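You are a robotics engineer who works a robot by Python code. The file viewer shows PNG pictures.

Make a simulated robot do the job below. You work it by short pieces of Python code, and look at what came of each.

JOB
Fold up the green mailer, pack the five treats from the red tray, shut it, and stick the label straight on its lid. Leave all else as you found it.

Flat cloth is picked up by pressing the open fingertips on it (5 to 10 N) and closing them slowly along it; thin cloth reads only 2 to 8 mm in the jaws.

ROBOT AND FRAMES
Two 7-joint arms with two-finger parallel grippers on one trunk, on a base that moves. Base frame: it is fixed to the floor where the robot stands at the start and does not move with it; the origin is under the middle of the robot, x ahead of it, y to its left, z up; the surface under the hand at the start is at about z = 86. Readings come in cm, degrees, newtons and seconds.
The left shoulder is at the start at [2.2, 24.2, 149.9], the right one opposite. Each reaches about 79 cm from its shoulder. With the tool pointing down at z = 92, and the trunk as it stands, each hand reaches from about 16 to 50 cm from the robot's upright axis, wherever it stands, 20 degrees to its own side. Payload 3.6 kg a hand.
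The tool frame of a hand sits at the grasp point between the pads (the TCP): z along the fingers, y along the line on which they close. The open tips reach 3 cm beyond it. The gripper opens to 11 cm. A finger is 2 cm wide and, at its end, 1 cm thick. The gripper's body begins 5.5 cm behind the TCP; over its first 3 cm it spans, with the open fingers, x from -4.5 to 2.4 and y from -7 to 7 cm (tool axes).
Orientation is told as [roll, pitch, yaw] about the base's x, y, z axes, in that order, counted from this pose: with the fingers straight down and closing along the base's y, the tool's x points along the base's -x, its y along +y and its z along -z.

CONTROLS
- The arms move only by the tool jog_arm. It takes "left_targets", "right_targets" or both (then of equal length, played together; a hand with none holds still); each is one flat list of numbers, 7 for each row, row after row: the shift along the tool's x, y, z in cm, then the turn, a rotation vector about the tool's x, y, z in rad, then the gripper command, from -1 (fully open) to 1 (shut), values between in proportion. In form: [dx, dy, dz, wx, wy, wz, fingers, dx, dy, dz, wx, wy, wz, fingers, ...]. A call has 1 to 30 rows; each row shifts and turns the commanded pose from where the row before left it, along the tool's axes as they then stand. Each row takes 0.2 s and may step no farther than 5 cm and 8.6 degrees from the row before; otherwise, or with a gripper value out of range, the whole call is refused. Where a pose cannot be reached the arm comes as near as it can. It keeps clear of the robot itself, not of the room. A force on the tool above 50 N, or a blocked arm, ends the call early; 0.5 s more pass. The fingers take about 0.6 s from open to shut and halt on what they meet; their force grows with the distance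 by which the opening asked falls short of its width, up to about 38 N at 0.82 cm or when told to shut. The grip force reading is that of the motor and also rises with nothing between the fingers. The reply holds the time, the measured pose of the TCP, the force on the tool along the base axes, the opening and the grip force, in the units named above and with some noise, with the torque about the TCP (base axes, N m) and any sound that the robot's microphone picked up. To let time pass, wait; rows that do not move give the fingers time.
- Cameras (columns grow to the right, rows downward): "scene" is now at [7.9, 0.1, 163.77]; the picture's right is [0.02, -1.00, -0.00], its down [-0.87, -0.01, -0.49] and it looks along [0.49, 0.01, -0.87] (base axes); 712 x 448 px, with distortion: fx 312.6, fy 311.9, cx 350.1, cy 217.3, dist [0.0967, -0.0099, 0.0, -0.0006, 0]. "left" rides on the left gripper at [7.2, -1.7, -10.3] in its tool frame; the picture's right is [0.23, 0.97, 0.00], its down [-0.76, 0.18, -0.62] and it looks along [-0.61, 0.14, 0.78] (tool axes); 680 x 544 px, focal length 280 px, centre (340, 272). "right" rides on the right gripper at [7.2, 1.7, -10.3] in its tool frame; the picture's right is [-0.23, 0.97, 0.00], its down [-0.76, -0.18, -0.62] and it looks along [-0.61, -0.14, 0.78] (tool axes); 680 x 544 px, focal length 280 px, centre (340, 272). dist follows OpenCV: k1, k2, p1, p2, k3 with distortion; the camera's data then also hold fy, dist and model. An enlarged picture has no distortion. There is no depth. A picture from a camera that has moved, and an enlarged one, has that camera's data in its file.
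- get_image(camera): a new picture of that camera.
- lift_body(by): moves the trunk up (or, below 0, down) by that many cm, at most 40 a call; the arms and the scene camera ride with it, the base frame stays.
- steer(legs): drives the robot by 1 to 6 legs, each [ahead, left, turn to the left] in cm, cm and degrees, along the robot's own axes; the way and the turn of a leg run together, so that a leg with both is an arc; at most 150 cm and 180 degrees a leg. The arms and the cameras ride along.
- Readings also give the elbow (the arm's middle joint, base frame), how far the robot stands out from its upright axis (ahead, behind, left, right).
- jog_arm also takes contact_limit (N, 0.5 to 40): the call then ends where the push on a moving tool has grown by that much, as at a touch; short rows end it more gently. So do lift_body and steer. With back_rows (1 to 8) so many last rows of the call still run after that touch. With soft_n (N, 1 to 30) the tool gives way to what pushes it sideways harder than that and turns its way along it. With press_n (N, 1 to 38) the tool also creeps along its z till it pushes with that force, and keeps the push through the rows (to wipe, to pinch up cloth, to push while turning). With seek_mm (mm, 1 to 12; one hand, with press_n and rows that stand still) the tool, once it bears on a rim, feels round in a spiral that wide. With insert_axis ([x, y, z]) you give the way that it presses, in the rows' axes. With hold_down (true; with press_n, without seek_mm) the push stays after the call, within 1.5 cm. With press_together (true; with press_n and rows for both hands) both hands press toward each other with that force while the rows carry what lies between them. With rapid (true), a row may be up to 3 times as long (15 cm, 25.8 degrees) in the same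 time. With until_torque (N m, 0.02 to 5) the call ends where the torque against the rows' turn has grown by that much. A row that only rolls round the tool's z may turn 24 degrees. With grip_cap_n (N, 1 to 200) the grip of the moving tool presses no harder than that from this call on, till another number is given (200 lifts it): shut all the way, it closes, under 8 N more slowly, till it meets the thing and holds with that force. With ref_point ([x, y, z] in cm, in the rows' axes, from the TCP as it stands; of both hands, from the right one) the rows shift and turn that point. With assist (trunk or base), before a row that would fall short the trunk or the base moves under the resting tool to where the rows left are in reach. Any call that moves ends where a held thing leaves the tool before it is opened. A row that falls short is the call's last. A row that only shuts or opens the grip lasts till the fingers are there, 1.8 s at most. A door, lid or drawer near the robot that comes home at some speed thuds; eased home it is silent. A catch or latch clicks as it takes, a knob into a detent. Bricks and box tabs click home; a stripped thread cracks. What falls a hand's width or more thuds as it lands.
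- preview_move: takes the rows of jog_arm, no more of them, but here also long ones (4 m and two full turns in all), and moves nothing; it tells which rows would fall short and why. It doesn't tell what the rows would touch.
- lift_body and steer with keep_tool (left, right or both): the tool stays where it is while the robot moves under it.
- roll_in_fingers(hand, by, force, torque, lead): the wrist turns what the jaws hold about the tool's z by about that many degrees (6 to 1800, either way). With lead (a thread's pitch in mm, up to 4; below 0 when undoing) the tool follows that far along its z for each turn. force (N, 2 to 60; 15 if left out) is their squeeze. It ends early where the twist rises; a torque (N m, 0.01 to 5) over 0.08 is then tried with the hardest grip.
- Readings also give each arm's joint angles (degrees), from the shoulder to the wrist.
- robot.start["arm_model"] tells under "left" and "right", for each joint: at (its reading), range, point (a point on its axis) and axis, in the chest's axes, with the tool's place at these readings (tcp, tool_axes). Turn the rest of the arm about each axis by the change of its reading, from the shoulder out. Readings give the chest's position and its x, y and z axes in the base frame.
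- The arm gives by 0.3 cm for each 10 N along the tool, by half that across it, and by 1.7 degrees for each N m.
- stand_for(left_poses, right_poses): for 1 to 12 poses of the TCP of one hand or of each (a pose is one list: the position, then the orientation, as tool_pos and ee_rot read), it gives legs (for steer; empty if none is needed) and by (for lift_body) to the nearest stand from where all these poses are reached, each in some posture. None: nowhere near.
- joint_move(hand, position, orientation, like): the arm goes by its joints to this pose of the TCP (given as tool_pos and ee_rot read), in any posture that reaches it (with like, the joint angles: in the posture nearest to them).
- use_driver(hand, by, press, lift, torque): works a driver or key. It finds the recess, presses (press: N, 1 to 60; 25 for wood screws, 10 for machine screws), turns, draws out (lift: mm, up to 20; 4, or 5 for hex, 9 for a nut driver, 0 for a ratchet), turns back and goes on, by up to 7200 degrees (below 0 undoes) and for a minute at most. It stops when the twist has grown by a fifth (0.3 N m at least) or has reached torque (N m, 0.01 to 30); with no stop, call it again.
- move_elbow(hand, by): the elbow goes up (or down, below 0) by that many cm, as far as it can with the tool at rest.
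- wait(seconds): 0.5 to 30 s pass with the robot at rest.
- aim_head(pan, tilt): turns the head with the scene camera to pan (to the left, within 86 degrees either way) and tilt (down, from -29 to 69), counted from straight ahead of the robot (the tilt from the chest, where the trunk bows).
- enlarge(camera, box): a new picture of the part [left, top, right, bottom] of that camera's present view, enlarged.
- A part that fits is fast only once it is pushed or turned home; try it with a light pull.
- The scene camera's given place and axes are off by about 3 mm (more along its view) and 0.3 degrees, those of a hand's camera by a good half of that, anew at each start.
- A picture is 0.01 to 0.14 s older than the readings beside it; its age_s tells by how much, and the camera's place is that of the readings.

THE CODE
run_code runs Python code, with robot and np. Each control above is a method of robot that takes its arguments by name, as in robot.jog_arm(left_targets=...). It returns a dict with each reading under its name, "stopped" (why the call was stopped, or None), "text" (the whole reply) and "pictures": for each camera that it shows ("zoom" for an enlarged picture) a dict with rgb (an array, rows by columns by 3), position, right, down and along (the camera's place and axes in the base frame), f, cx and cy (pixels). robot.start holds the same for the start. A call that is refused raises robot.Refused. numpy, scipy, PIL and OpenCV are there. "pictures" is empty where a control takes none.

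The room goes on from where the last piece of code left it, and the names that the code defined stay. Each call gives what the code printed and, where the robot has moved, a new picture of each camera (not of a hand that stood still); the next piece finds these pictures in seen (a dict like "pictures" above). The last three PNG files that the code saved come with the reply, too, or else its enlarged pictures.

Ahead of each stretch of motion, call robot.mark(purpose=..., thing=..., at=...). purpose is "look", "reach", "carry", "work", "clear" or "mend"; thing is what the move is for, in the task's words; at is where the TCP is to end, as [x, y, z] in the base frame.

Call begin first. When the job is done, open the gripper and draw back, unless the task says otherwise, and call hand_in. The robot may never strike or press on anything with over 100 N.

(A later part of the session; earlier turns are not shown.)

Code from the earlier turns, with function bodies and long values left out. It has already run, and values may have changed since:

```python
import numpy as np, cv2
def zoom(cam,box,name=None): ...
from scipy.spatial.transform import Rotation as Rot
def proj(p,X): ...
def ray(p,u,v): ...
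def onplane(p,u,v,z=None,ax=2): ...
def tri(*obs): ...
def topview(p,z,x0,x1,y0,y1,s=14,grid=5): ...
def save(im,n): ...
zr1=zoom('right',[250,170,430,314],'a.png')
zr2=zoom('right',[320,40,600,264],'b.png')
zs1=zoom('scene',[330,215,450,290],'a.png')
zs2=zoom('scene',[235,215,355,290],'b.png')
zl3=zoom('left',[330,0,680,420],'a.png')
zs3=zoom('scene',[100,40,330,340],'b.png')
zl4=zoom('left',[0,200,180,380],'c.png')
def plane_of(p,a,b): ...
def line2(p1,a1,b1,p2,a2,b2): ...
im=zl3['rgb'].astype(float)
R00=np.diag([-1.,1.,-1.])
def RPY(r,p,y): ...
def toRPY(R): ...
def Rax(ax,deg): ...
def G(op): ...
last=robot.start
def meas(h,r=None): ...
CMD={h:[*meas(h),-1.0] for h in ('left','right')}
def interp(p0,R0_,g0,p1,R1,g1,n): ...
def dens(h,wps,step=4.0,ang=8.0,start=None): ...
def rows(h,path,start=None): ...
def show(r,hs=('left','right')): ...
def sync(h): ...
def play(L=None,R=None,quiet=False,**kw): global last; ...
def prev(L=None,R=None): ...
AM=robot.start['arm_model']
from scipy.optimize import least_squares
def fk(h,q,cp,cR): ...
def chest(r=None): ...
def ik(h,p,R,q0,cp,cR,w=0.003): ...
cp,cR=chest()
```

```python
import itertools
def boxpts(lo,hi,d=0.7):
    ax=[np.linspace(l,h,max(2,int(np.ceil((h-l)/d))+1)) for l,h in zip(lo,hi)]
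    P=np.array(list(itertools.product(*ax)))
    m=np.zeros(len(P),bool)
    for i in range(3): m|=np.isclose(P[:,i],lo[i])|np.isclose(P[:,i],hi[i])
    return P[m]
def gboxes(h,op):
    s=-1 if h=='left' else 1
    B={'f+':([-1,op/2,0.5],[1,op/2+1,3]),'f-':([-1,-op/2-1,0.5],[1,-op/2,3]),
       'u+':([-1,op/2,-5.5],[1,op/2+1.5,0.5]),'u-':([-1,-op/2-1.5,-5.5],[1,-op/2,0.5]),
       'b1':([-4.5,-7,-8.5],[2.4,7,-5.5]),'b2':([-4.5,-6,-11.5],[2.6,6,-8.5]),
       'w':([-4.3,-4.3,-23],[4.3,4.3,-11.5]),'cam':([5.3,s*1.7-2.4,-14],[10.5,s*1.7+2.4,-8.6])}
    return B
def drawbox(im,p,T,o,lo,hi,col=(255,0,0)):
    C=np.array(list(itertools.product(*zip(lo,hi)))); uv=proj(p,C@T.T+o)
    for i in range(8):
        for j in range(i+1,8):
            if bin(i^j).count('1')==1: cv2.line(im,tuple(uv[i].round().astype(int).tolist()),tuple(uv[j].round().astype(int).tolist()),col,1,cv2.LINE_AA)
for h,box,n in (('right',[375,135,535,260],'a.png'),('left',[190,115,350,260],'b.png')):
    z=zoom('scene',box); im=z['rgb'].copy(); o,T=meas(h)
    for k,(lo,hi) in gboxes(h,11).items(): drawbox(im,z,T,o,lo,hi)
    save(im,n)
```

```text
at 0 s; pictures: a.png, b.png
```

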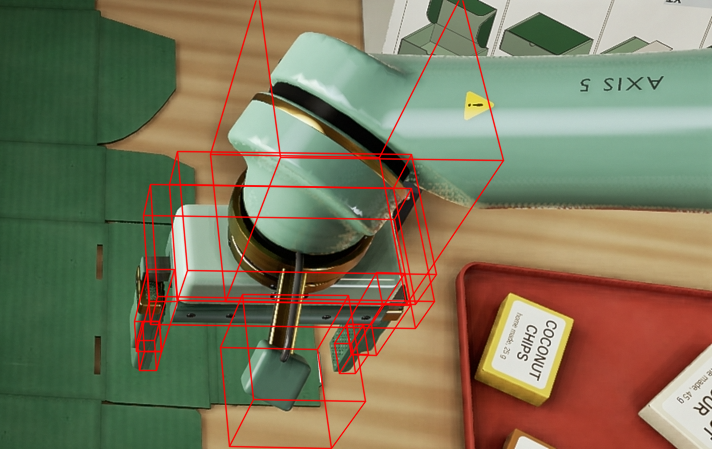

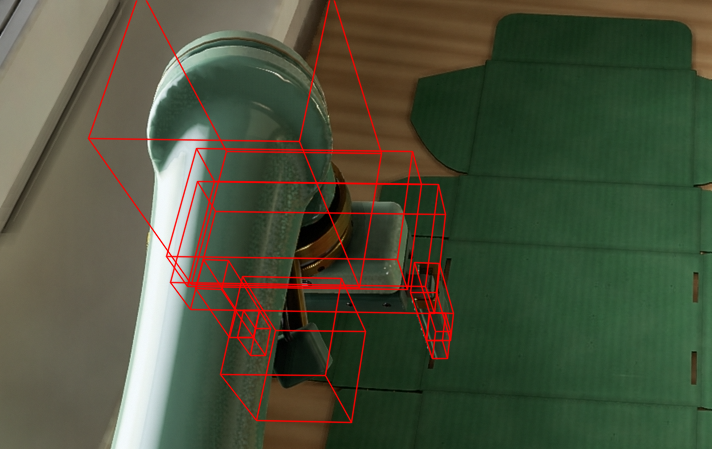

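```python
ZC=86.65
pts={'baseFR':(zs1,309,190),'baseFL':(zs2,342,159),'wallFR':(zs1,306,352),'wallFL':(zs2,316,319),'sideR_outF':(zs1,489,202),'sideL_outF':(zs2,165,148),'innerR_F':(zs1,670,198),
 'r baseFR':(zr2,232,312),'r wallFR':(zr2,229,97),'r baseBR':(zr1,630,430),'r sideR_outF':(zr1,332,44),'r sideR_outB':(zr1,410,458),'r innerF':(zr1,65,116),'r innerB':(zr1,193,472),'r spineF':(zr1,316,62),'r spineB':(zr1,393,452),
 'r tab1a':(zr1,76,172),'r tab1b':(zr1,103,248),'r tab2a':(zr1,153,382),'r tab2b':(zr1,175,440),'r slot1a':(zr1,632,69),'r slot1b':(zr1,649,168),'r slot2a':(zr1,634,307),'r slot2b':(zr1,648,380),
 'r earF1':(zr2,96,143),'r earF2':(zr2,36,193),'r earF3':(zr2,58,327),'r earF4':(zr2,70,334),'r earF0':(zr2,229,104)}
W={k:onplane(*v,ZC) for k,v in pts.items()}
d=W['baseFL']-W['baseFR']; yaw0=-np.degrees(np.arctan2(d[0],d[1])); print('yaw',yaw0,np.linalg.norm(d))
d2=W['wallFL']-W['wallFR']; print(-np.degrees(np.arctan2(d2[0],d2[1])),np.linalg.norm(d2))
d3=W['r baseBR']-W['r baseFR']; print(np.degrees(np.arctan2(d3[1],d3[0])),np.linalg.norm(d3))
Rb=Rax([0,0,1],yaw0); C0=(W['baseFL']+W['baseFR'])/2+Rb[:,0]*np.linalg.norm(d3)/2; print(C0)
for k,v in W.items(): print(k,v.round(2),(Rb.T@(v-C0)).round(2)[:2])
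def boxview(p,C,yaw,z,a0,a1,b0,b1,s=20,grid=2):
    Rz=Rax([0,0,1],yaw); q=dict(p); q['position']=Rz.T@(np.array(p['position'])-C)
    for k in ('right','down','along'): q[k]=Rz.T@p[k]
    return topview(q,z,a0,a1,b0,b1,s=s,grid=grid)
z1=zoom('scene',[280,110,420,205]); save(boxview(z1,C0,yaw0,0,5,41,-22,22,s=24),'a.png')
z2=zoom('scene',[330,110,420,205]); save(boxview(z2,C0,yaw0,0,6,40,-22,-4,s=34,grid=1),'b.png')
```

```text
yaw -2.6664776322438724 23.8900589704015
-2.6468097637484984 23.837444959377198
-2.9634201855300493 15.86224588125051
[50.66288333  3.75366238 86.65      ]
baseFR [42.18 -7.81 86.65] [ -7.93 -11.95]
baseFL [43.3  16.05 86.65] [-7.93 11.95]
wallFR [34.6  -7.43 86.65] [-15.53 -11.92]
wallFL [35.7  16.38 86.65] [-15.53  11.91]
sideR_outF [ 41.73 -15.85  86.65] [ -8.01 -20.  ]
sideL_outF [43.71 24.13 86.65] [-7.89 20.03]
innerR_F [ 42.06 -23.98  86.65] [ -7.3 -28.1]
r baseFR [42.25 -7.88 86.65] [ -7.87 -12.01]
r wallFR [34.65 -7.51 86.65] [-15.47 -12.  ]
r baseBR [58.09 -8.7  86.65] [  8.   -12.09]
r sideR_outF [ 41.77 -15.93  86.65] [ -7.96 -20.07]
r sideR_outB [ 57.62 -16.73  86.65] [  7.9  -20.14]
r innerF [ 42.08 -23.99  86.65] [ -7.28 -28.12]
r innerB [ 56.47 -24.79  86.65] [  7.12 -28.24]
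r spineF [ 42.17 -16.49  86.65] [ -7.54 -20.61]
r spineB [ 57.18 -17.28  86.65] [  7.49 -20.71]
r tab1a [ 43.84 -24.36  86.65] [ -5.51 -28.4 ]
r tab1b [ 46.53 -24.53  86.65] [ -2.81 -28.45]
r tab2a [ 52.04 -24.81  86.65] [  2.7  -28.46]
r tab2b [ 54.79 -24.93  86.65] [  5.46 -28.46]
r slot1a [44.4  -7.83 86.65] [ -5.71 -11.86]
r slot1b [47.64 -7.51 86.65] [ -2.5  -11.39]
r slot2a [52.66 -8.24 86.65] [  2.55 -11.89]
r slot2b [55.89 -7.95 86.65] [  5.77 -11.45]
r earF1 [ 34.95 -12.33  86.65] [-14.95 -16.8 ]
r earF2 [ 36.03 -14.85  86.65] [-13.75 -19.26]
r earF3 [ 41.2  -15.15  86.65] [ -8.58 -19.33]
r earF4 [ 41.61 -14.72  86.65] [ -8.18 -18.87]
r earF0 [34.86 -7.52 86.65] [-15.26 -12.  ]
at 0 s; pictures: a.png, b.png
```

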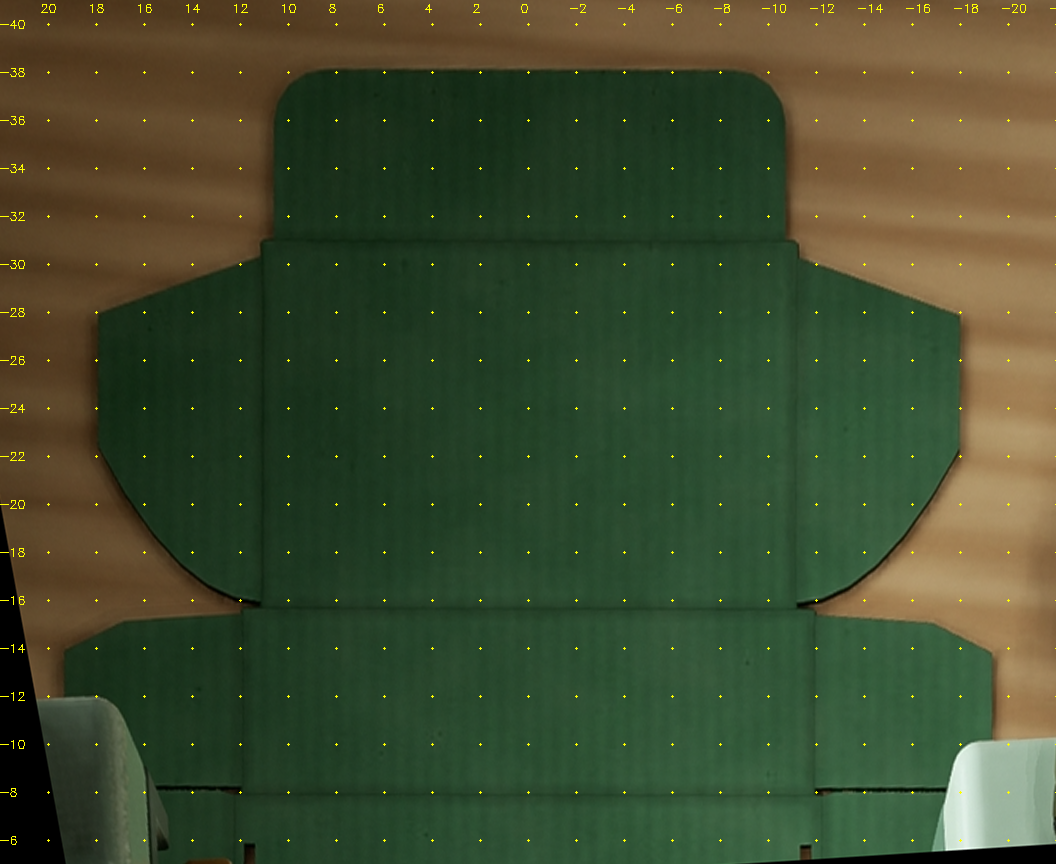

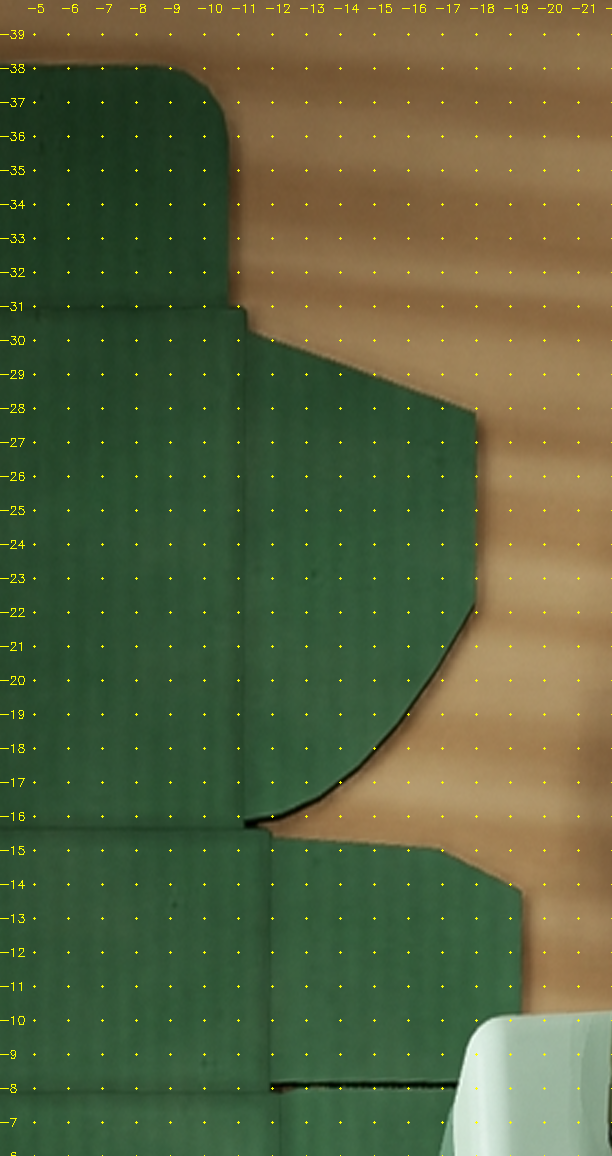

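```python
BX={'C':C0.copy(),'yaw':yaw0}   # box frame: origin on the card's top face, middle of the base
def bw(a,b,z=0): return BX['C']+Rax([0,0,1],BX['yaw'])@np.array([a,b,z],float)
def wb(X): return Rax([0,0,1],BX['yaw']).T@(np.asarray(X,float)-BX['C'])
def BR(spin=0,fwd=0,left=0,yaw=0):
    # spin about the fingers, then lean (fingers point ahead / to the left), then yaw; in the box frame
    return Rax([0,0,1],BX['yaw']+yaw)@Rax([0,1,0],-fwd)@Rax([1,0,0],left)@Rax([0,0,1],spin)@R00
def at(pw,R,ct,op): return (np.asarray(pw,float)-R@np.array(ct,float),R,G(op))
def same(A,B):
    n=max(len(A),len(B)); return n
def line(h,w,n,start=None):
    p,R,g=start or CMD[h]; return interp(p,R,g,np.asarray(w[0],float),w[1],w[2],n)
robot.mark(purpose='reach',thing='green mailer',at=[float(v) for v in bw(1.5,5.5,3.1)])
r=robot.lift_body(by=-23,keep_tool='both'); last=r; show(r); print(r['chest position'],r['chest axes'],r['trunk travel left (down, up)'])
sync('left'); sync('right')
RL=BR(fwd=8); wl=at(bw(1.5,5.5,1.5),RL,[1,0,3],8)
RR=BR(spin=-90,fwd=3.5); wr=at(bw(-16.3,-9,2.0),RR,[0,-3,3],6)
PL=line('left',wl,14); PR=line('right',wr,14)
prev(PL,PR)
```

```text
t 0.5 stopped: None
  left [37.5, 17.04, 109.74] [0.0, 0.0, 0.0] F [0.1, 0.2, 0.1] T [-0.01, 0.0, 0.0] op 11.01 gf 0.1 elb [10.59, 20.69, 119.74]
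  right [38.26, -15.01, 105.39] [0.1, 0.1, 0.0] F [0.7, -0.8, -0.3] T [0.03, 0.04, 0.0] op 10.98 gf 0.1 elb [27.59, -38.02, 137.43]
  > left hand out of reach, approached as far as the arm can: row 1
[0.28, -0.01, 149.96] [[1.0, 0.0, -0.0061], [0.0, 1.0, 0.0], [0.0061, 0.0, 1.0]] [-61.2, 15.1]
left hand would fall short: row 12, 13, 14 (row 12: the arm is stretched; short by 0.5 cm and 0.0 degrees; the last pose is in reach with the trunk moved by -15.0 cm; with assist the robot looks for a place from which the rows are in reach)
at 1 s; pictures: scene
```

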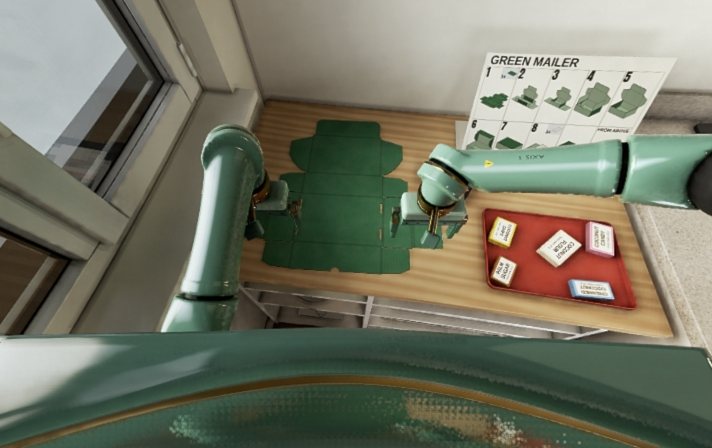

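```python
up=np.array([0,0,24.0])
PL=line('left',(wl[0]+up,wl[1],wl[2]),13); PR=line('right',(wr[0]+up,wr[1],wr[2]),13)
r=prev(PL,PR); print(r.keys())
```

```text
every row is in reach
dict_keys(['stopped', 'text', 'every row is in reach', 'pictures'])
at 1 s; pictures: scene
```

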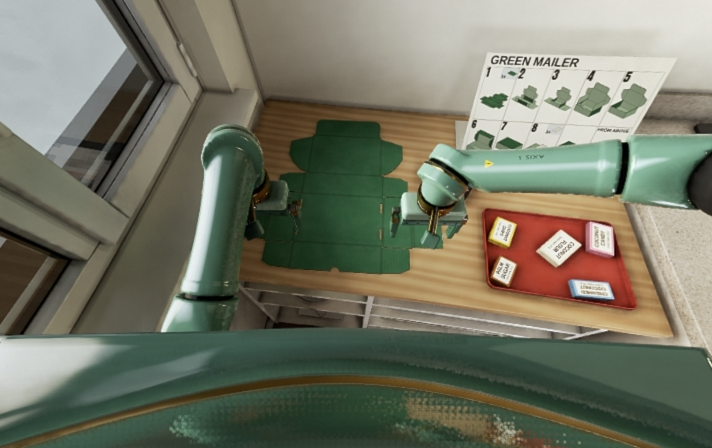

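```python
r=play(PL,PR)
print(r['left_joint angles'],r['right_joint angles'],r['chest position'])
zoom('scene',[410,90,670,230],'a.png')
```

```text
t 3.8 stopped: None
  left [52.95, 9.29, 115.38] [0.2, -7.9, -2.7] F [-0.1, 0.6, -0.8] T [-0.01, 0.0, 0.01] op 7.94 gf 0.1 elb [23.89, 19.56, 127.67]
  right [36.95, -4.6, 115.8] [3.6, -0.1, -92.7] F [-0.5, -0.1, 0.1] T [0.0, 0.01, 0.01] op 6.0 gf 0.1 elb [29.88, -32.78, 138.3]
  > left joints allow a turn about the tool's z of: [250.0, -60.0]
  > right joints allow a turn about the tool's z of: [220.0, -160.0]
[39.9, -6.9, -19.6, 69.5, 49.7, -126.6, 63.3] [68.9, 20.9, -92.9, 103.7, -147.6, 102.3, -34.5] [0.33, 0.03, 149.7]
at 4 s; pictures: scene, right, left, a.png
```

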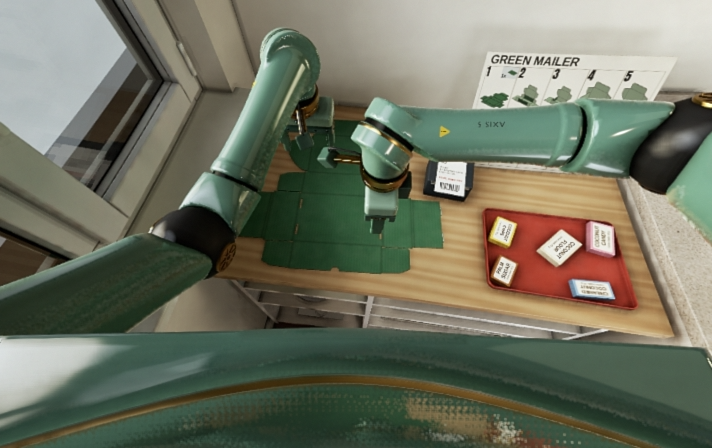

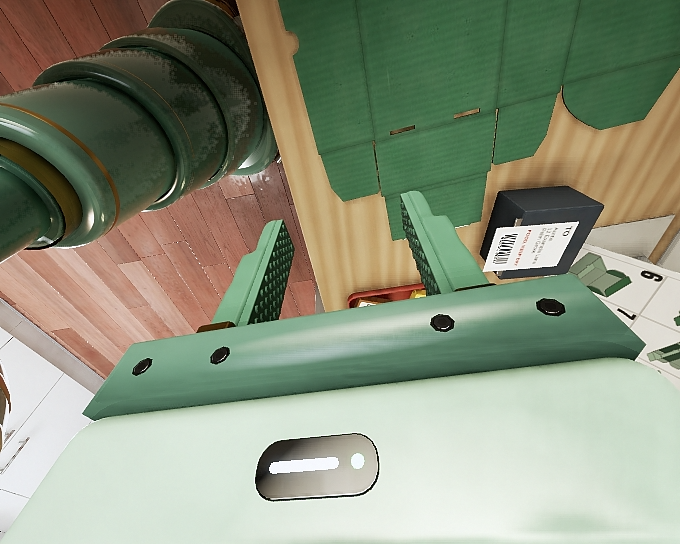

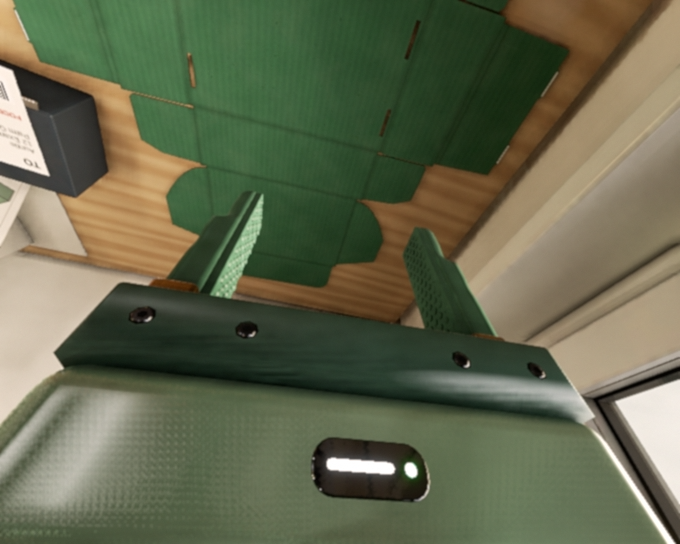

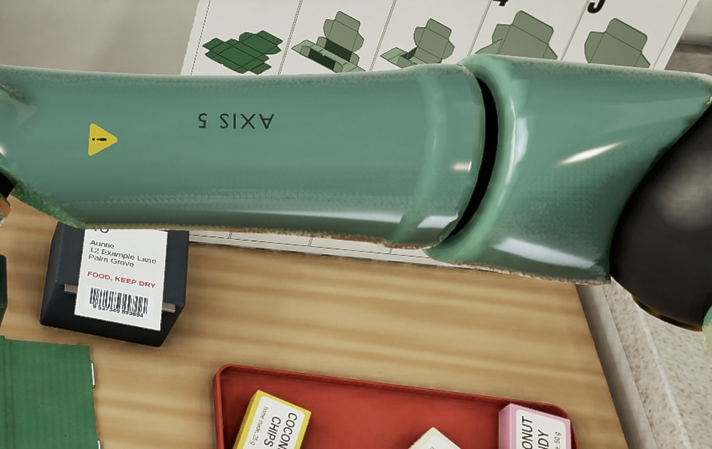

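```python
S1=dict(seen)
lab_r=zoom('right',[470,175,620,295],'a.png')
lab_s=zoom('scene',[415,150,495,205],'b.png')
lab_l=zoom('left',[0,50,130,210],'c.png')
tray_s=zoom('scene',[470,195,650,320])
```

```text
at 4 s; pictures: a.png, b.png, c.png
```

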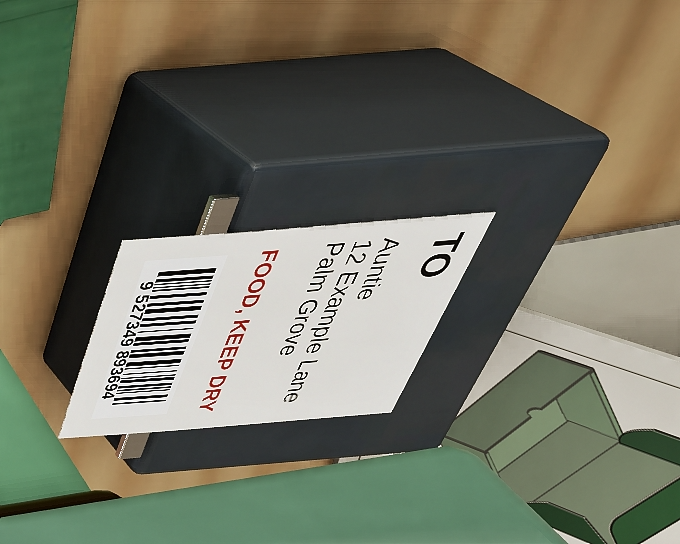

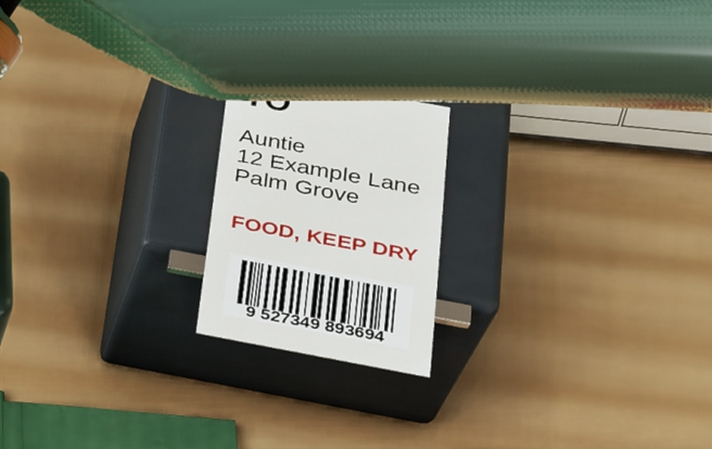

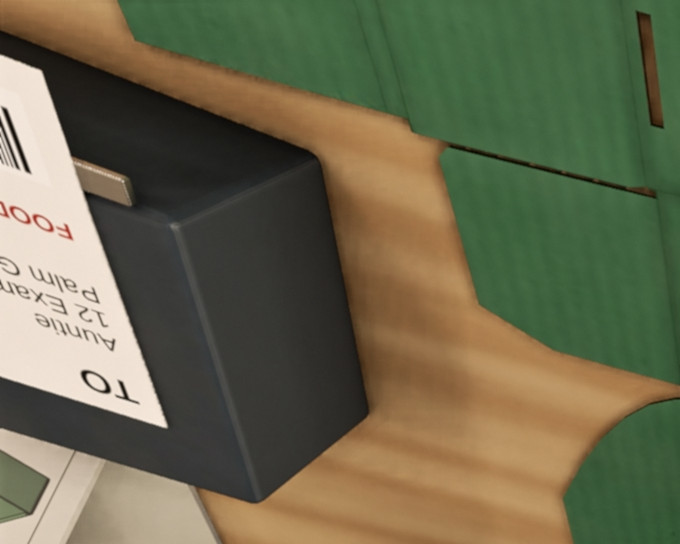

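```python
print('lab near L',tri((lab_r,121,240),(lab_s,196,333),(lab_l,41,70)))
print('lab near R',tri((lab_r,58,438),(lab_s,430,378)))
print('lab far L',tri((lab_r,496,211),(lab_l,167,428)))
print('lab far R',tri((lab_r,391,412),(lab_s,450,107)))
print('disp top FL',tri((lab_r,253,167),(lab_s,144,246),(lab_l,175,227)))
print('disp bot FL',tri((lab_r,131,72),(lab_s,102,360),(lab_l,318,155)))
print('disp top BL',tri((lab_r,608,141),(lab_l,258,500)))
print('disp top FR',tri((lab_r,133,473),(lab_s,499,308)))
r=robot.lift_body(by=-23); last=r; show(r); print(r['chest position'],r['chest axes'],r['trunk travel left (down, up)'])
sync('left'); sync('right')
```

```text
lab near L (array([ 55.54, -21.6 ,  93.97]), [0.17, 0.2, 0.11])
lab near R (array([ 54.12, -29.16,  93.6 ]), [0.19, 0.19])
lab far L (array([ 65.91, -23.22,  95.04]), [0.0, 0.0])
lab far R (array([ 65.06, -31.43,  93.94]), [0.15, 0.15])
disp top FL (array([ 59.29, -20.36,  93.75]), [0.17, 0.29, 0.14])
disp bot FL (array([ 59.21, -20.31,  86.83]), [0.23, 0.23, 0.13])
disp top BL (array([ 68.82, -22.  ,  94.64]), [0.08, 0.08])
disp top FR (array([ 56.95, -31.91,  93.44]), [0.11, 0.11])
t 7.2 stopped: None
  left [52.97, 9.18, 92.23] [0.2, -7.9, -2.7] F [-0.6, 0.3, -0.2] T [0.02, -0.01, -0.02] op 7.94 gf 0.1 elb [24.4, 18.82, 102.71]
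  right [36.83, -4.51, 92.88] [3.6, -0.2, -92.7] F [0.4, -0.1, -0.7] T [-0.02, 0.01, -0.01] op 6.0 gf 0.0 elb [34.54, -32.47, 119.61]
[3.08, 0.07, 126.92] [[0.9965, 0.0, -0.0839], [0.0, 1.0, 0.0], [0.0839, 0.0, 0.9965]] [-38.2, 38.1]
at 7 s; pictures: scene, right, left
```

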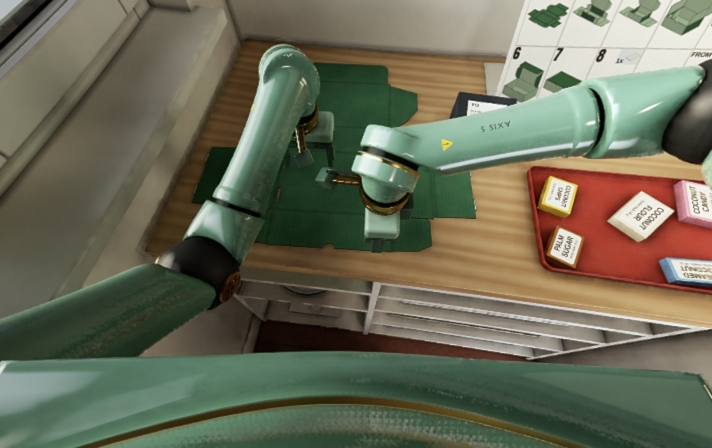

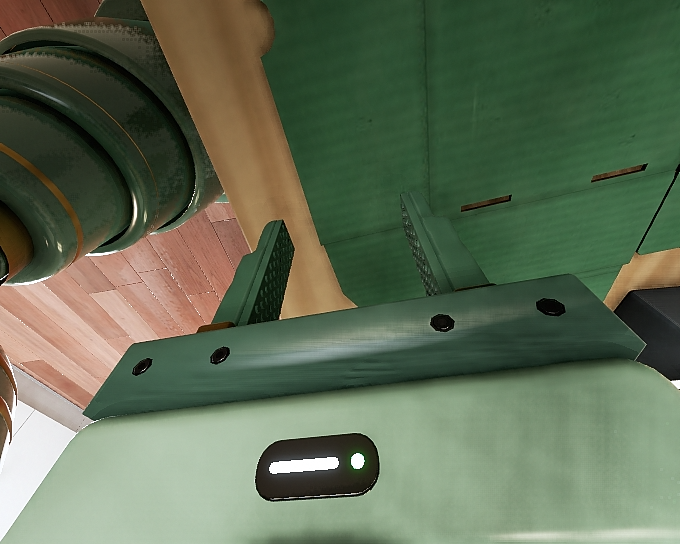

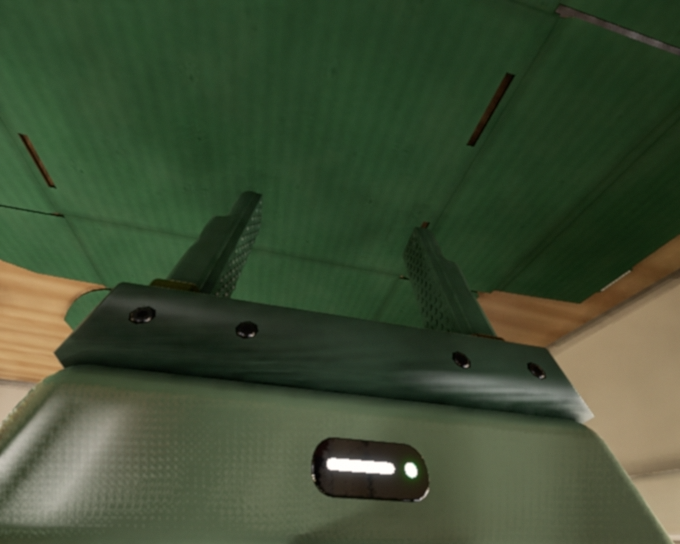

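```python
def Tm(R=np.eye(3),t=(0,0,0)):
    M=np.eye(4); M[:3,:3]=R; M[:3,3]=t; return M
def hinge(p,ax,deg):
    R=Rax(ax,deg); p=np.array([p[0],p[1],-0.08]); return Tm(R,p-R@p)
ANG=dict(F=0,B=0,Lid=0,T=0,eFR=0,eFL=0,eBR=0,eBL=0,fR=0,fL=0,R1=0,R2=0,R3=0,L1=0,L2=0,L3=0)
def panels(A=None,bx=None):
    A={**ANG,**(A or {})}; bx=bx or BX
    M0=Tm(Rax([0,0,1],bx['yaw']),bx['C']); P={}
    P['base']=(M0,[(-7.9,-12.2),(7.9,-12.2),(7.9,12.2),(-7.9,12.2)])
    MF=M0@hinge((-7.9,0),(0,1,0),A['F']); P['F']=(MF,[(-7.9,-11.95),(-15.5,-11.95),(-15.5,11.95),(-7.9,11.95)])
    MB=M0@hinge((7.9,0),(0,-1,0),A['B']); P['B']=(MB,[(7.9,-11.95),(15.65,-11.95),(15.65,11.95),(7.9,11.95)])
    ML=MB@hinge((15.65,0),(0,-1,0),A['Lid']); P['Lid']=(ML,[(15.65,-11.15),(31,-11.15),(31,11.15),(15.65,11.15)])
    MT=ML@hinge((31,0),(0,-1,0),A['T']); P['T']=(MT,[(31,-10.65),(36,-10.65),(37.5,-10.05),(38.1,-8.6),(38.1,8.6),(37.5,10.05),(36,10.65),(31,10.65)])
    for s,n in ((-1,'R'),(1,'L')):
        ear=[(8.15,11.95),(8.15,18.85),(8.6,19.3),(13.75,19.3),(14.95,16.8),(15.3,11.95)]
        P['eF'+n]=(MF@hinge((0,s*11.95),(s,0,0),A['eF'+n]),[(-a,s*b) for a,b in ear])
        P['eB'+n]=(MB@hinge((0,s*11.95),(s,0,0),A['eB'+n]),[(a,s*b) for a,b in ear])
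        P['f'+n]=(ML@hinge((0,s*11.15),(s,0,0),A['f'+n]),[(a,s*b) for a,b in [(15.85,11.15),(16.05,12.3),(16.6,13.4),(17.5,14.5),(18.8,15.7),(20.4,16.85),(22.3,18),(27.9,18),(30.25,11.15)]])
        M1=M0@hinge((0,s*12.2),(s,0,0),A[n+'1']); P[n+'1']=(M1,[(a,s*b) for a,b in [(-7.93,12.2),(-7.93,20.05),(7.93,20.05),(7.93,12.2)]])
        M2=M1@hinge((0,s*20.05),(s,0,0),A[n+'2']); P[n+'2']=(M2,[(a,s*b) for a,b in [(-7.52,20.05),(-7.52,20.65),(7.52,20.65),(7.52,20.05)]])
        M3=M2@hinge((0,s*20.65),(s,0,0),A[n+'3']); P[n+'3']=(M3,[(a,s*b) for a,b in [(-7.5,20.65),(-7.2,28.15),(-5.6,28.15),(-5.5,28.45),(-2.75,28.45),(-2.65,28.15),(2.65,28.15),(2.75,28.45),(5.5,28.45),(5.6,28.15),(7.2,28.15),(7.5,20.65)]])
    return P
def ppt(name,a,b,n=0,A=None,bx=None):
    return (panels(A,bx)[name][0]@np.array([a,b,n,1.]))[:3]
def overlay(p,A=None,bx=None,only=None,col=(255,255,0),gain=1.0):
    im=np.clip(p['rgb'].astype(float)*gain,0,255).astype(np.uint8).copy()
    for k,(M,poly) in panels(A,bx).items():
        if only and k not in only: continue
        V=np.array([(M@np.array([a,b,0,1.]))[:3] for a,b in poly])
        for i in range(len(V)):
            S=V[i]+(V[(i+1)%len(V)]-V[i])*np.linspace(0,1,9)[:,None]
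            ok=((S-p['position'])@p['along'])>2
            uv=proj(p,S)
            for j in range(8):
                if ok[j] and ok[j+1] and np.abs(uv[j:j+2]).max()<5000: cv2.line(im,tuple((uv[j]*8).round().astype(int).tolist()),tuple((uv[j+1]*8).round().astype(int).tolist()),col,1,cv2.LINE_AA,3)
    return im
def still(h,n=3): return [tuple(CMD[h])]*n
robot.mark(purpose='reach',thing='green mailer',at=[float(v) for v in at(bw(1.5,5.5,0),RL,[1,0,3],8)[0]])
PL=dens('left',[(*at(bw(1.5,5.5,0.5),RL,[1,0,3],8),1.0),(*at(bw(1.5,5.5,-0.7),RL,[1,0,3],8),0.15)])
r=play(L=PL,contact_limit=6)
print('left tip',wb(meas('left')[0]+meas('left')[1]@[1,0,3]).round(2))
save(overlay(robot.get_image(camera='right')['pictures']['right']),'a.png')
save(overlay(robot.get_image(camera='left')['pictures']['left']),'b.png')
```

```text
t 10.3 stopped: stopped in row 10 (left hand): the force on the tool changed by as much as was asked; the commanded pose now lies on the row's line, as far along as the tool got
  left [53.07, 9.09, 89.36] [-0.1, -8.4, -2.7] F [0.7, 0.2, 1.6] T [0.04, -0.02, -0.06] op 7.94 gf 0.1 elb [23.88, 20.2, 102.34]
  > left joints allow a turn about the tool's z of: [250.0, -50.0]
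  > stopped in row 10 (left hand): the force on the tool changed by as much as was asked; the commanded pose now lies on the row's line, as far along as the tool got
left tip [ 1.61  5.44 -0.4 ]
at 10 s; pictures: scene, left, a.png, b.png
```

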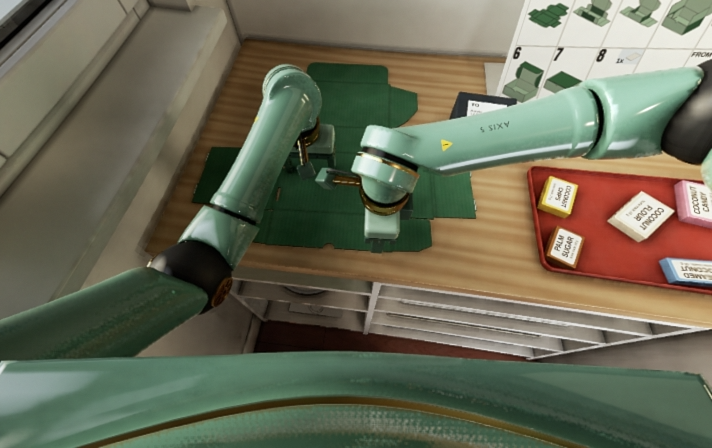

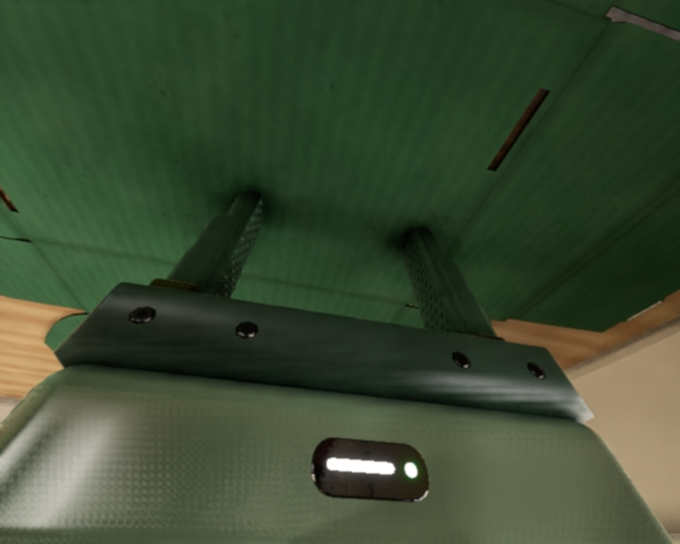

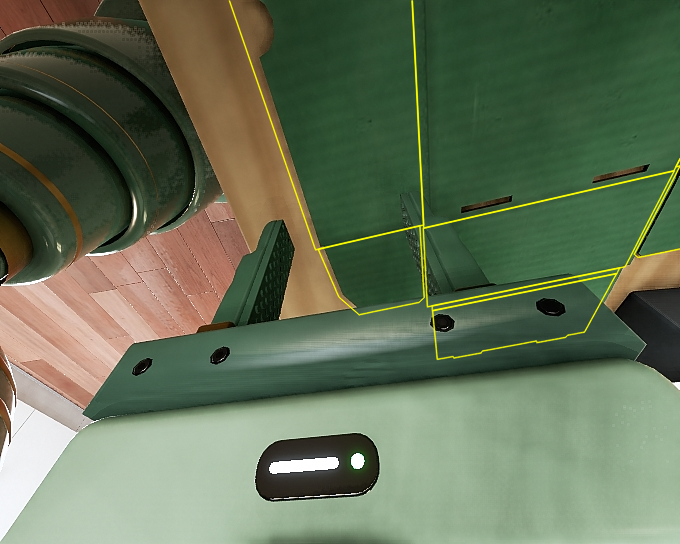

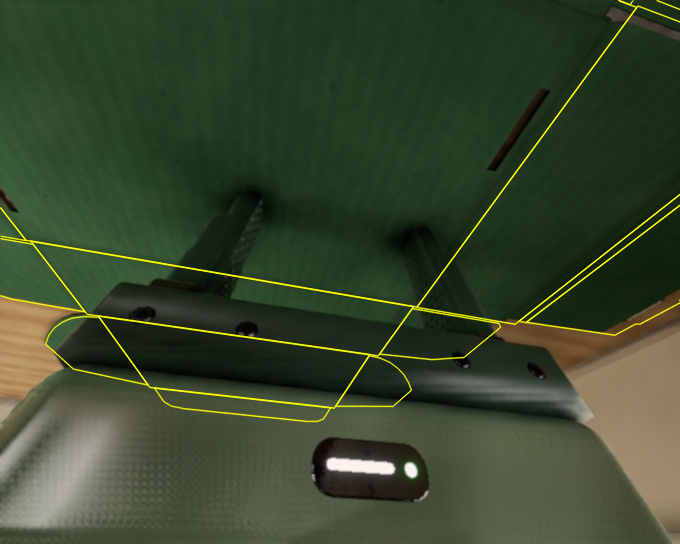

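```python
BX['C']=C0+np.array([0.2,-0.02,-0.35])
pr=robot.get_image(camera='right')['pictures']['right']
for uv in [(262,62),(322,246),(426,10),(430,200),(636,253)]: print(wb(onplane(pr,*uv,86.3)).round(2))
robot.mark(purpose='work',thing='green mailer',at=[float(v) for v in CMD['left'][0]])
r=play(L=still('left',4),press_n=14,hold_down=True)
robot.mark(purpose='reach',thing='front wall of the green mailer',at=[float(v) for v in at(bw(-16.2,-9,-0.2),RR,[0,-3,3],6)[0]])
PR=dens('right',[(*at(bw(-16.2,-9,0.3),RR,[0,-3,3],6),1.0),(*at(bw(-16.2,-9,-0.7),RR,[0,-3,3],6),0.08)])
r=play(R=PR,contact_limit=2.5); show(r,['left'])
print('right pad edge',wb(meas('right')[0]+meas('right')[1]@[0,-3,3]).round(2))
zoom('right',[230,170,380,290],'a.png')
```

```text
[-15.23  -1.25  -0.  ]
[-15.21 -12.02  -0.  ]
[-7.39 -1.15 -0.  ]
[ -7.48 -10.45  -0.  ]
[  8.53 -19.18  -0.  ]
t 11.5 stopped: None
  left [53.07, 9.09, 89.33] [0.0, -8.4, -2.7] F [-3.3, 0.6, 12.4] T [0.1, 0.23, 0.0] op 7.94 gf 0.2 elb [24.01, 19.91, 102.28]
  > left joints allow a turn about the tool's z of: [250.0, -60.0]
t 14.8 stopped: stopped in row 11 (right hand): the force on the tool changed by as much as was asked; the commanded pose now lies on the row's line, as far along as the tool got
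  right [37.1, -4.58, 89.21] [3.6, -0.2, -92.7] F [0.9, -0.2, 1.3] T [0.0, 0.02, 0.01] op 6.0 gf 0.1 elb [33.76, -32.1, 117.42]
  > right joints allow a turn about the tool's z of: [210.0, -180.0]
  > stopped in row 11 (right hand): the force on the tool changed by as much as was asked; the commanded pose now lies on the row's line, as far along as the tool got
t 14.8 stopped: stopped in row 11 (right hand): the force on the tool changed by as much as was asked; the commanded pose now lies on the row's line, as far along as the tool got
  left [53.07, 9.09, 89.33] [0.0, -8.4, -2.7] F [-3.5, 1.3, 15.1] T [0.1, 0.13, 0.0] op 7.94 gf 0.0 elb [24.01, 19.91, 102.28]
  > right joints allow a turn about the tool's z of: [210.0, -180.0]
  > stopped in row 11 (right hand): the force on the tool changed by as much as was asked; the commanded pose now lies on the row's line, as far along as the tool got
right pad edge [-16.17  -8.95  -0.27]
at 15 s; pictures: scene, right, a.png
```

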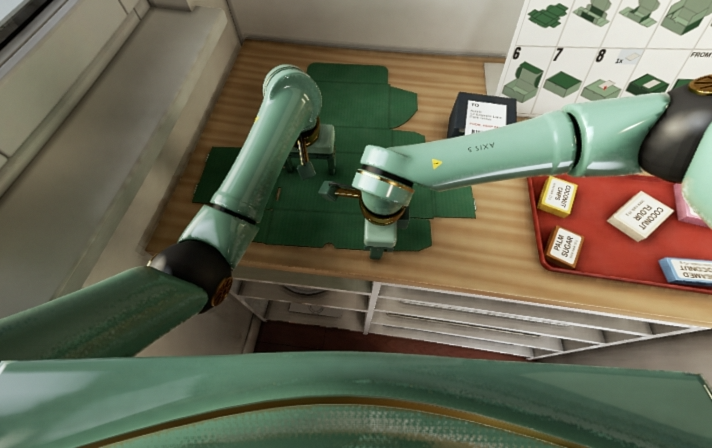

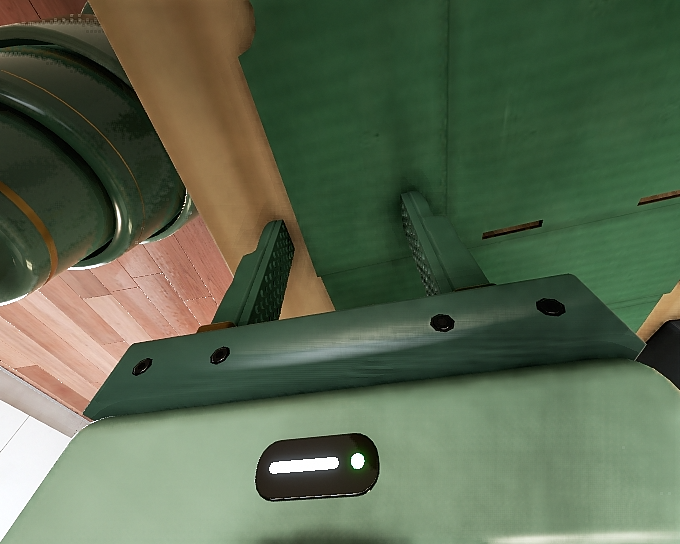

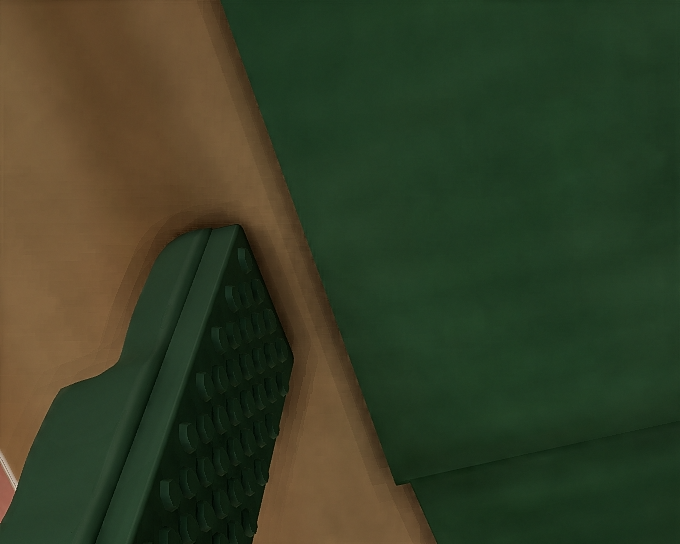

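```python
z=zoom('right',[230,170,380,290])
for uv,zz in [((238,224),86.03),((293,358),86.03),((222,0),86.2),((302,228),86.2),((397,484),86.2)]: print(wb(onplane(z,*uv,zz)).round(2))
zoom('scene',[495,35,712,135],'a.png')
zoom('scene',[570,40,712,125],'b.png')
zoom('scene',[495,40,610,115],'c.png')
```

```text
[-16.05  -7.85  -0.27]
[-16.03  -9.78  -0.27]
[-15.28  -5.33  -0.1 ]
[-15.31  -8.    -0.1 ]
[-15.29 -11.96  -0.1 ]
at 15 s; pictures: a.png, b.png, c.png
```

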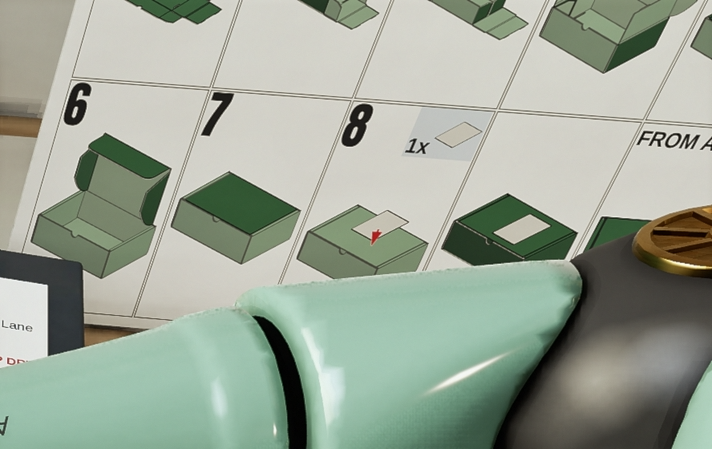

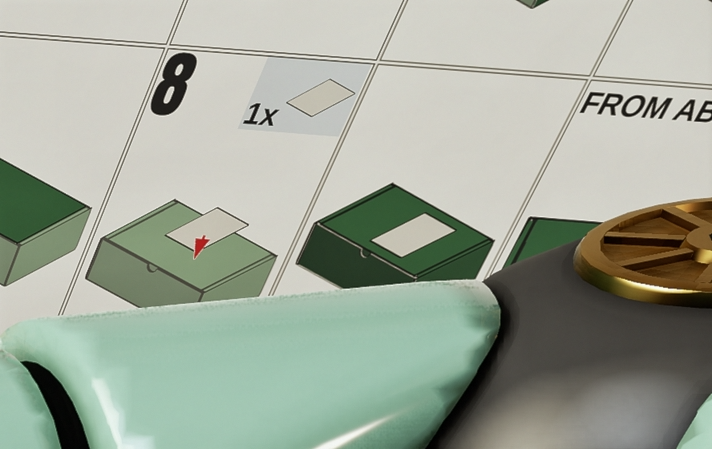

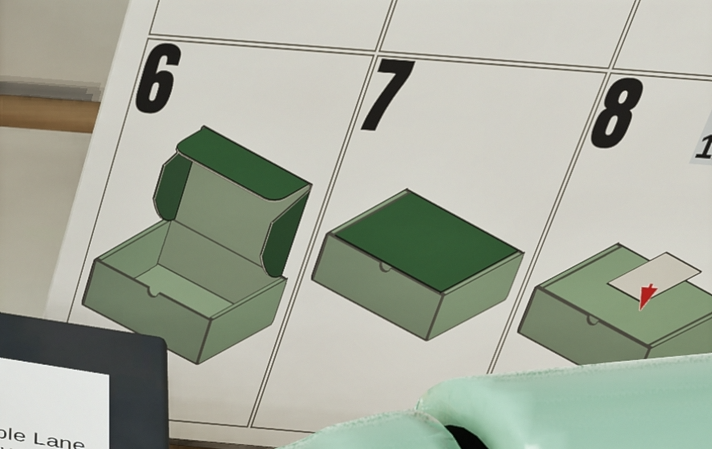

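```python
BX['C']=bw(0.08,0,-0.08)   # card top 86.22
def front_pose(th,rr,phi,s=0.0,op=6,b=-9):
    # pad touches the wall's edge at radius rr, s cm up from the tip
    t=np.radians(th); E=bw(-7.9-rr*np.cos(t),b,-0.09+rr*np.sin(t))
    return at(E,BR(spin=-90,fwd=phi),[0,-op/2,3-0.1-s],op)
robot.mark(purpose='work',thing='front wall of the green mailer',at=[float(v) for v in front_pose(32,7.3,28)[0]])
PR=dens('right',[(*front_pose(0,7.6,3.5),0.4),(*front_pose(0,7.3,3.5),0.15)])
r=play(R=PR+[PR[-1]]*3); show(r,['left'])
PR=[front_pose(th,7.3,3.5+th*24.5/32) for th in (1,2.5,4.5,7,10,13,16,20,24,28,32)]
r=play(R=PR+[PR[-1]]*3); show(r,['left'])
zoom('right',[180,120,430,320],'a.png')
```

```text
t 16.4 stopped: None
  right [37.82, -4.92, 89.22] [3.3, 0.2, -92.6] F [-3.4, -0.8, 1.0] T [-0.04, 0.09, 0.03] op 6.07 gf 1.8 elb [33.6, -32.06, 117.57]
  > right joints allow a turn about the tool's z of: [210.0, -170.0]
t 16.4 stopped: None
  left [53.19, 9.05, 89.39] [-0.1, -8.2, -2.6] F [-1.0, 1.4, 14.2] T [0.05, 0.13, 0.0] op 7.94 gf 0.0 elb [24.36, 19.58, 102.17]
  > right joints allow a turn about the tool's z of: [210.0, -170.0]
t 19.2 stopped: None
  right [37.66, -4.82, 94.18] [27.9, 0.4, -92.3] F [-0.2, -0.4, 0.1] T [0.01, 0.0, -0.01] op 6.0 gf 0.1 elb [35.39, -29.86, 123.27]
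  > right joints allow a turn about the tool's z of: [170.0, -220.0]
t 19.2 stopped: None
  left [53.24, 9.04, 89.39] [0.0, -8.1, -2.3] F [-1.2, 1.4, 14.2] T [0.05, 0.11, 0.07] op 7.93 gf 0.2 elb [24.36, 19.76, 102.09]
  > right joints allow a turn about the tool's z of: [170.0, -220.0]
at 19 s; pictures: scene, right, a.png
```

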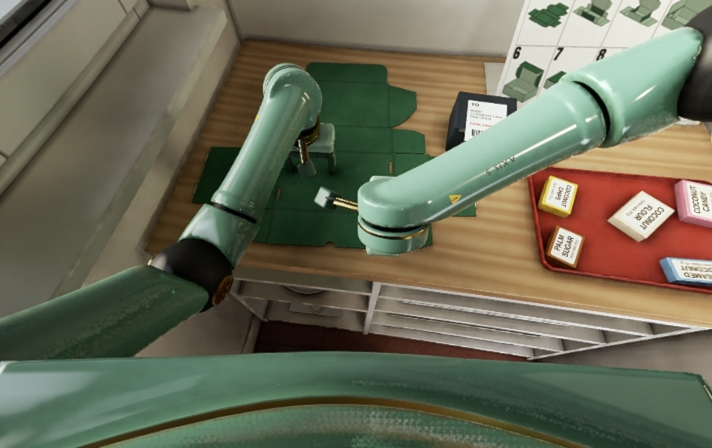

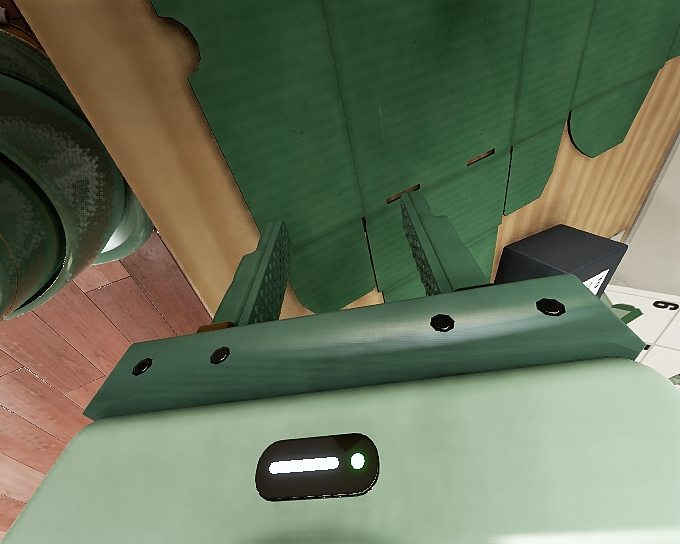

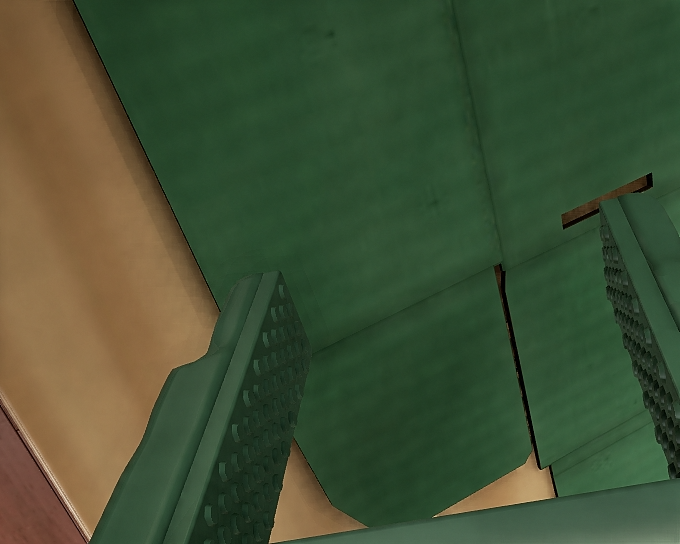

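```python
za=zoom('right',[120,0,420,240],'a.png')
zb=zoom('scene',[245,205,405,275],'b.png')
zc=zoom('right',[380,90,640,300]); save(overlay(zc),'c.png')
```

```text
at 19 s; pictures: a.png, b.png, c.png
```

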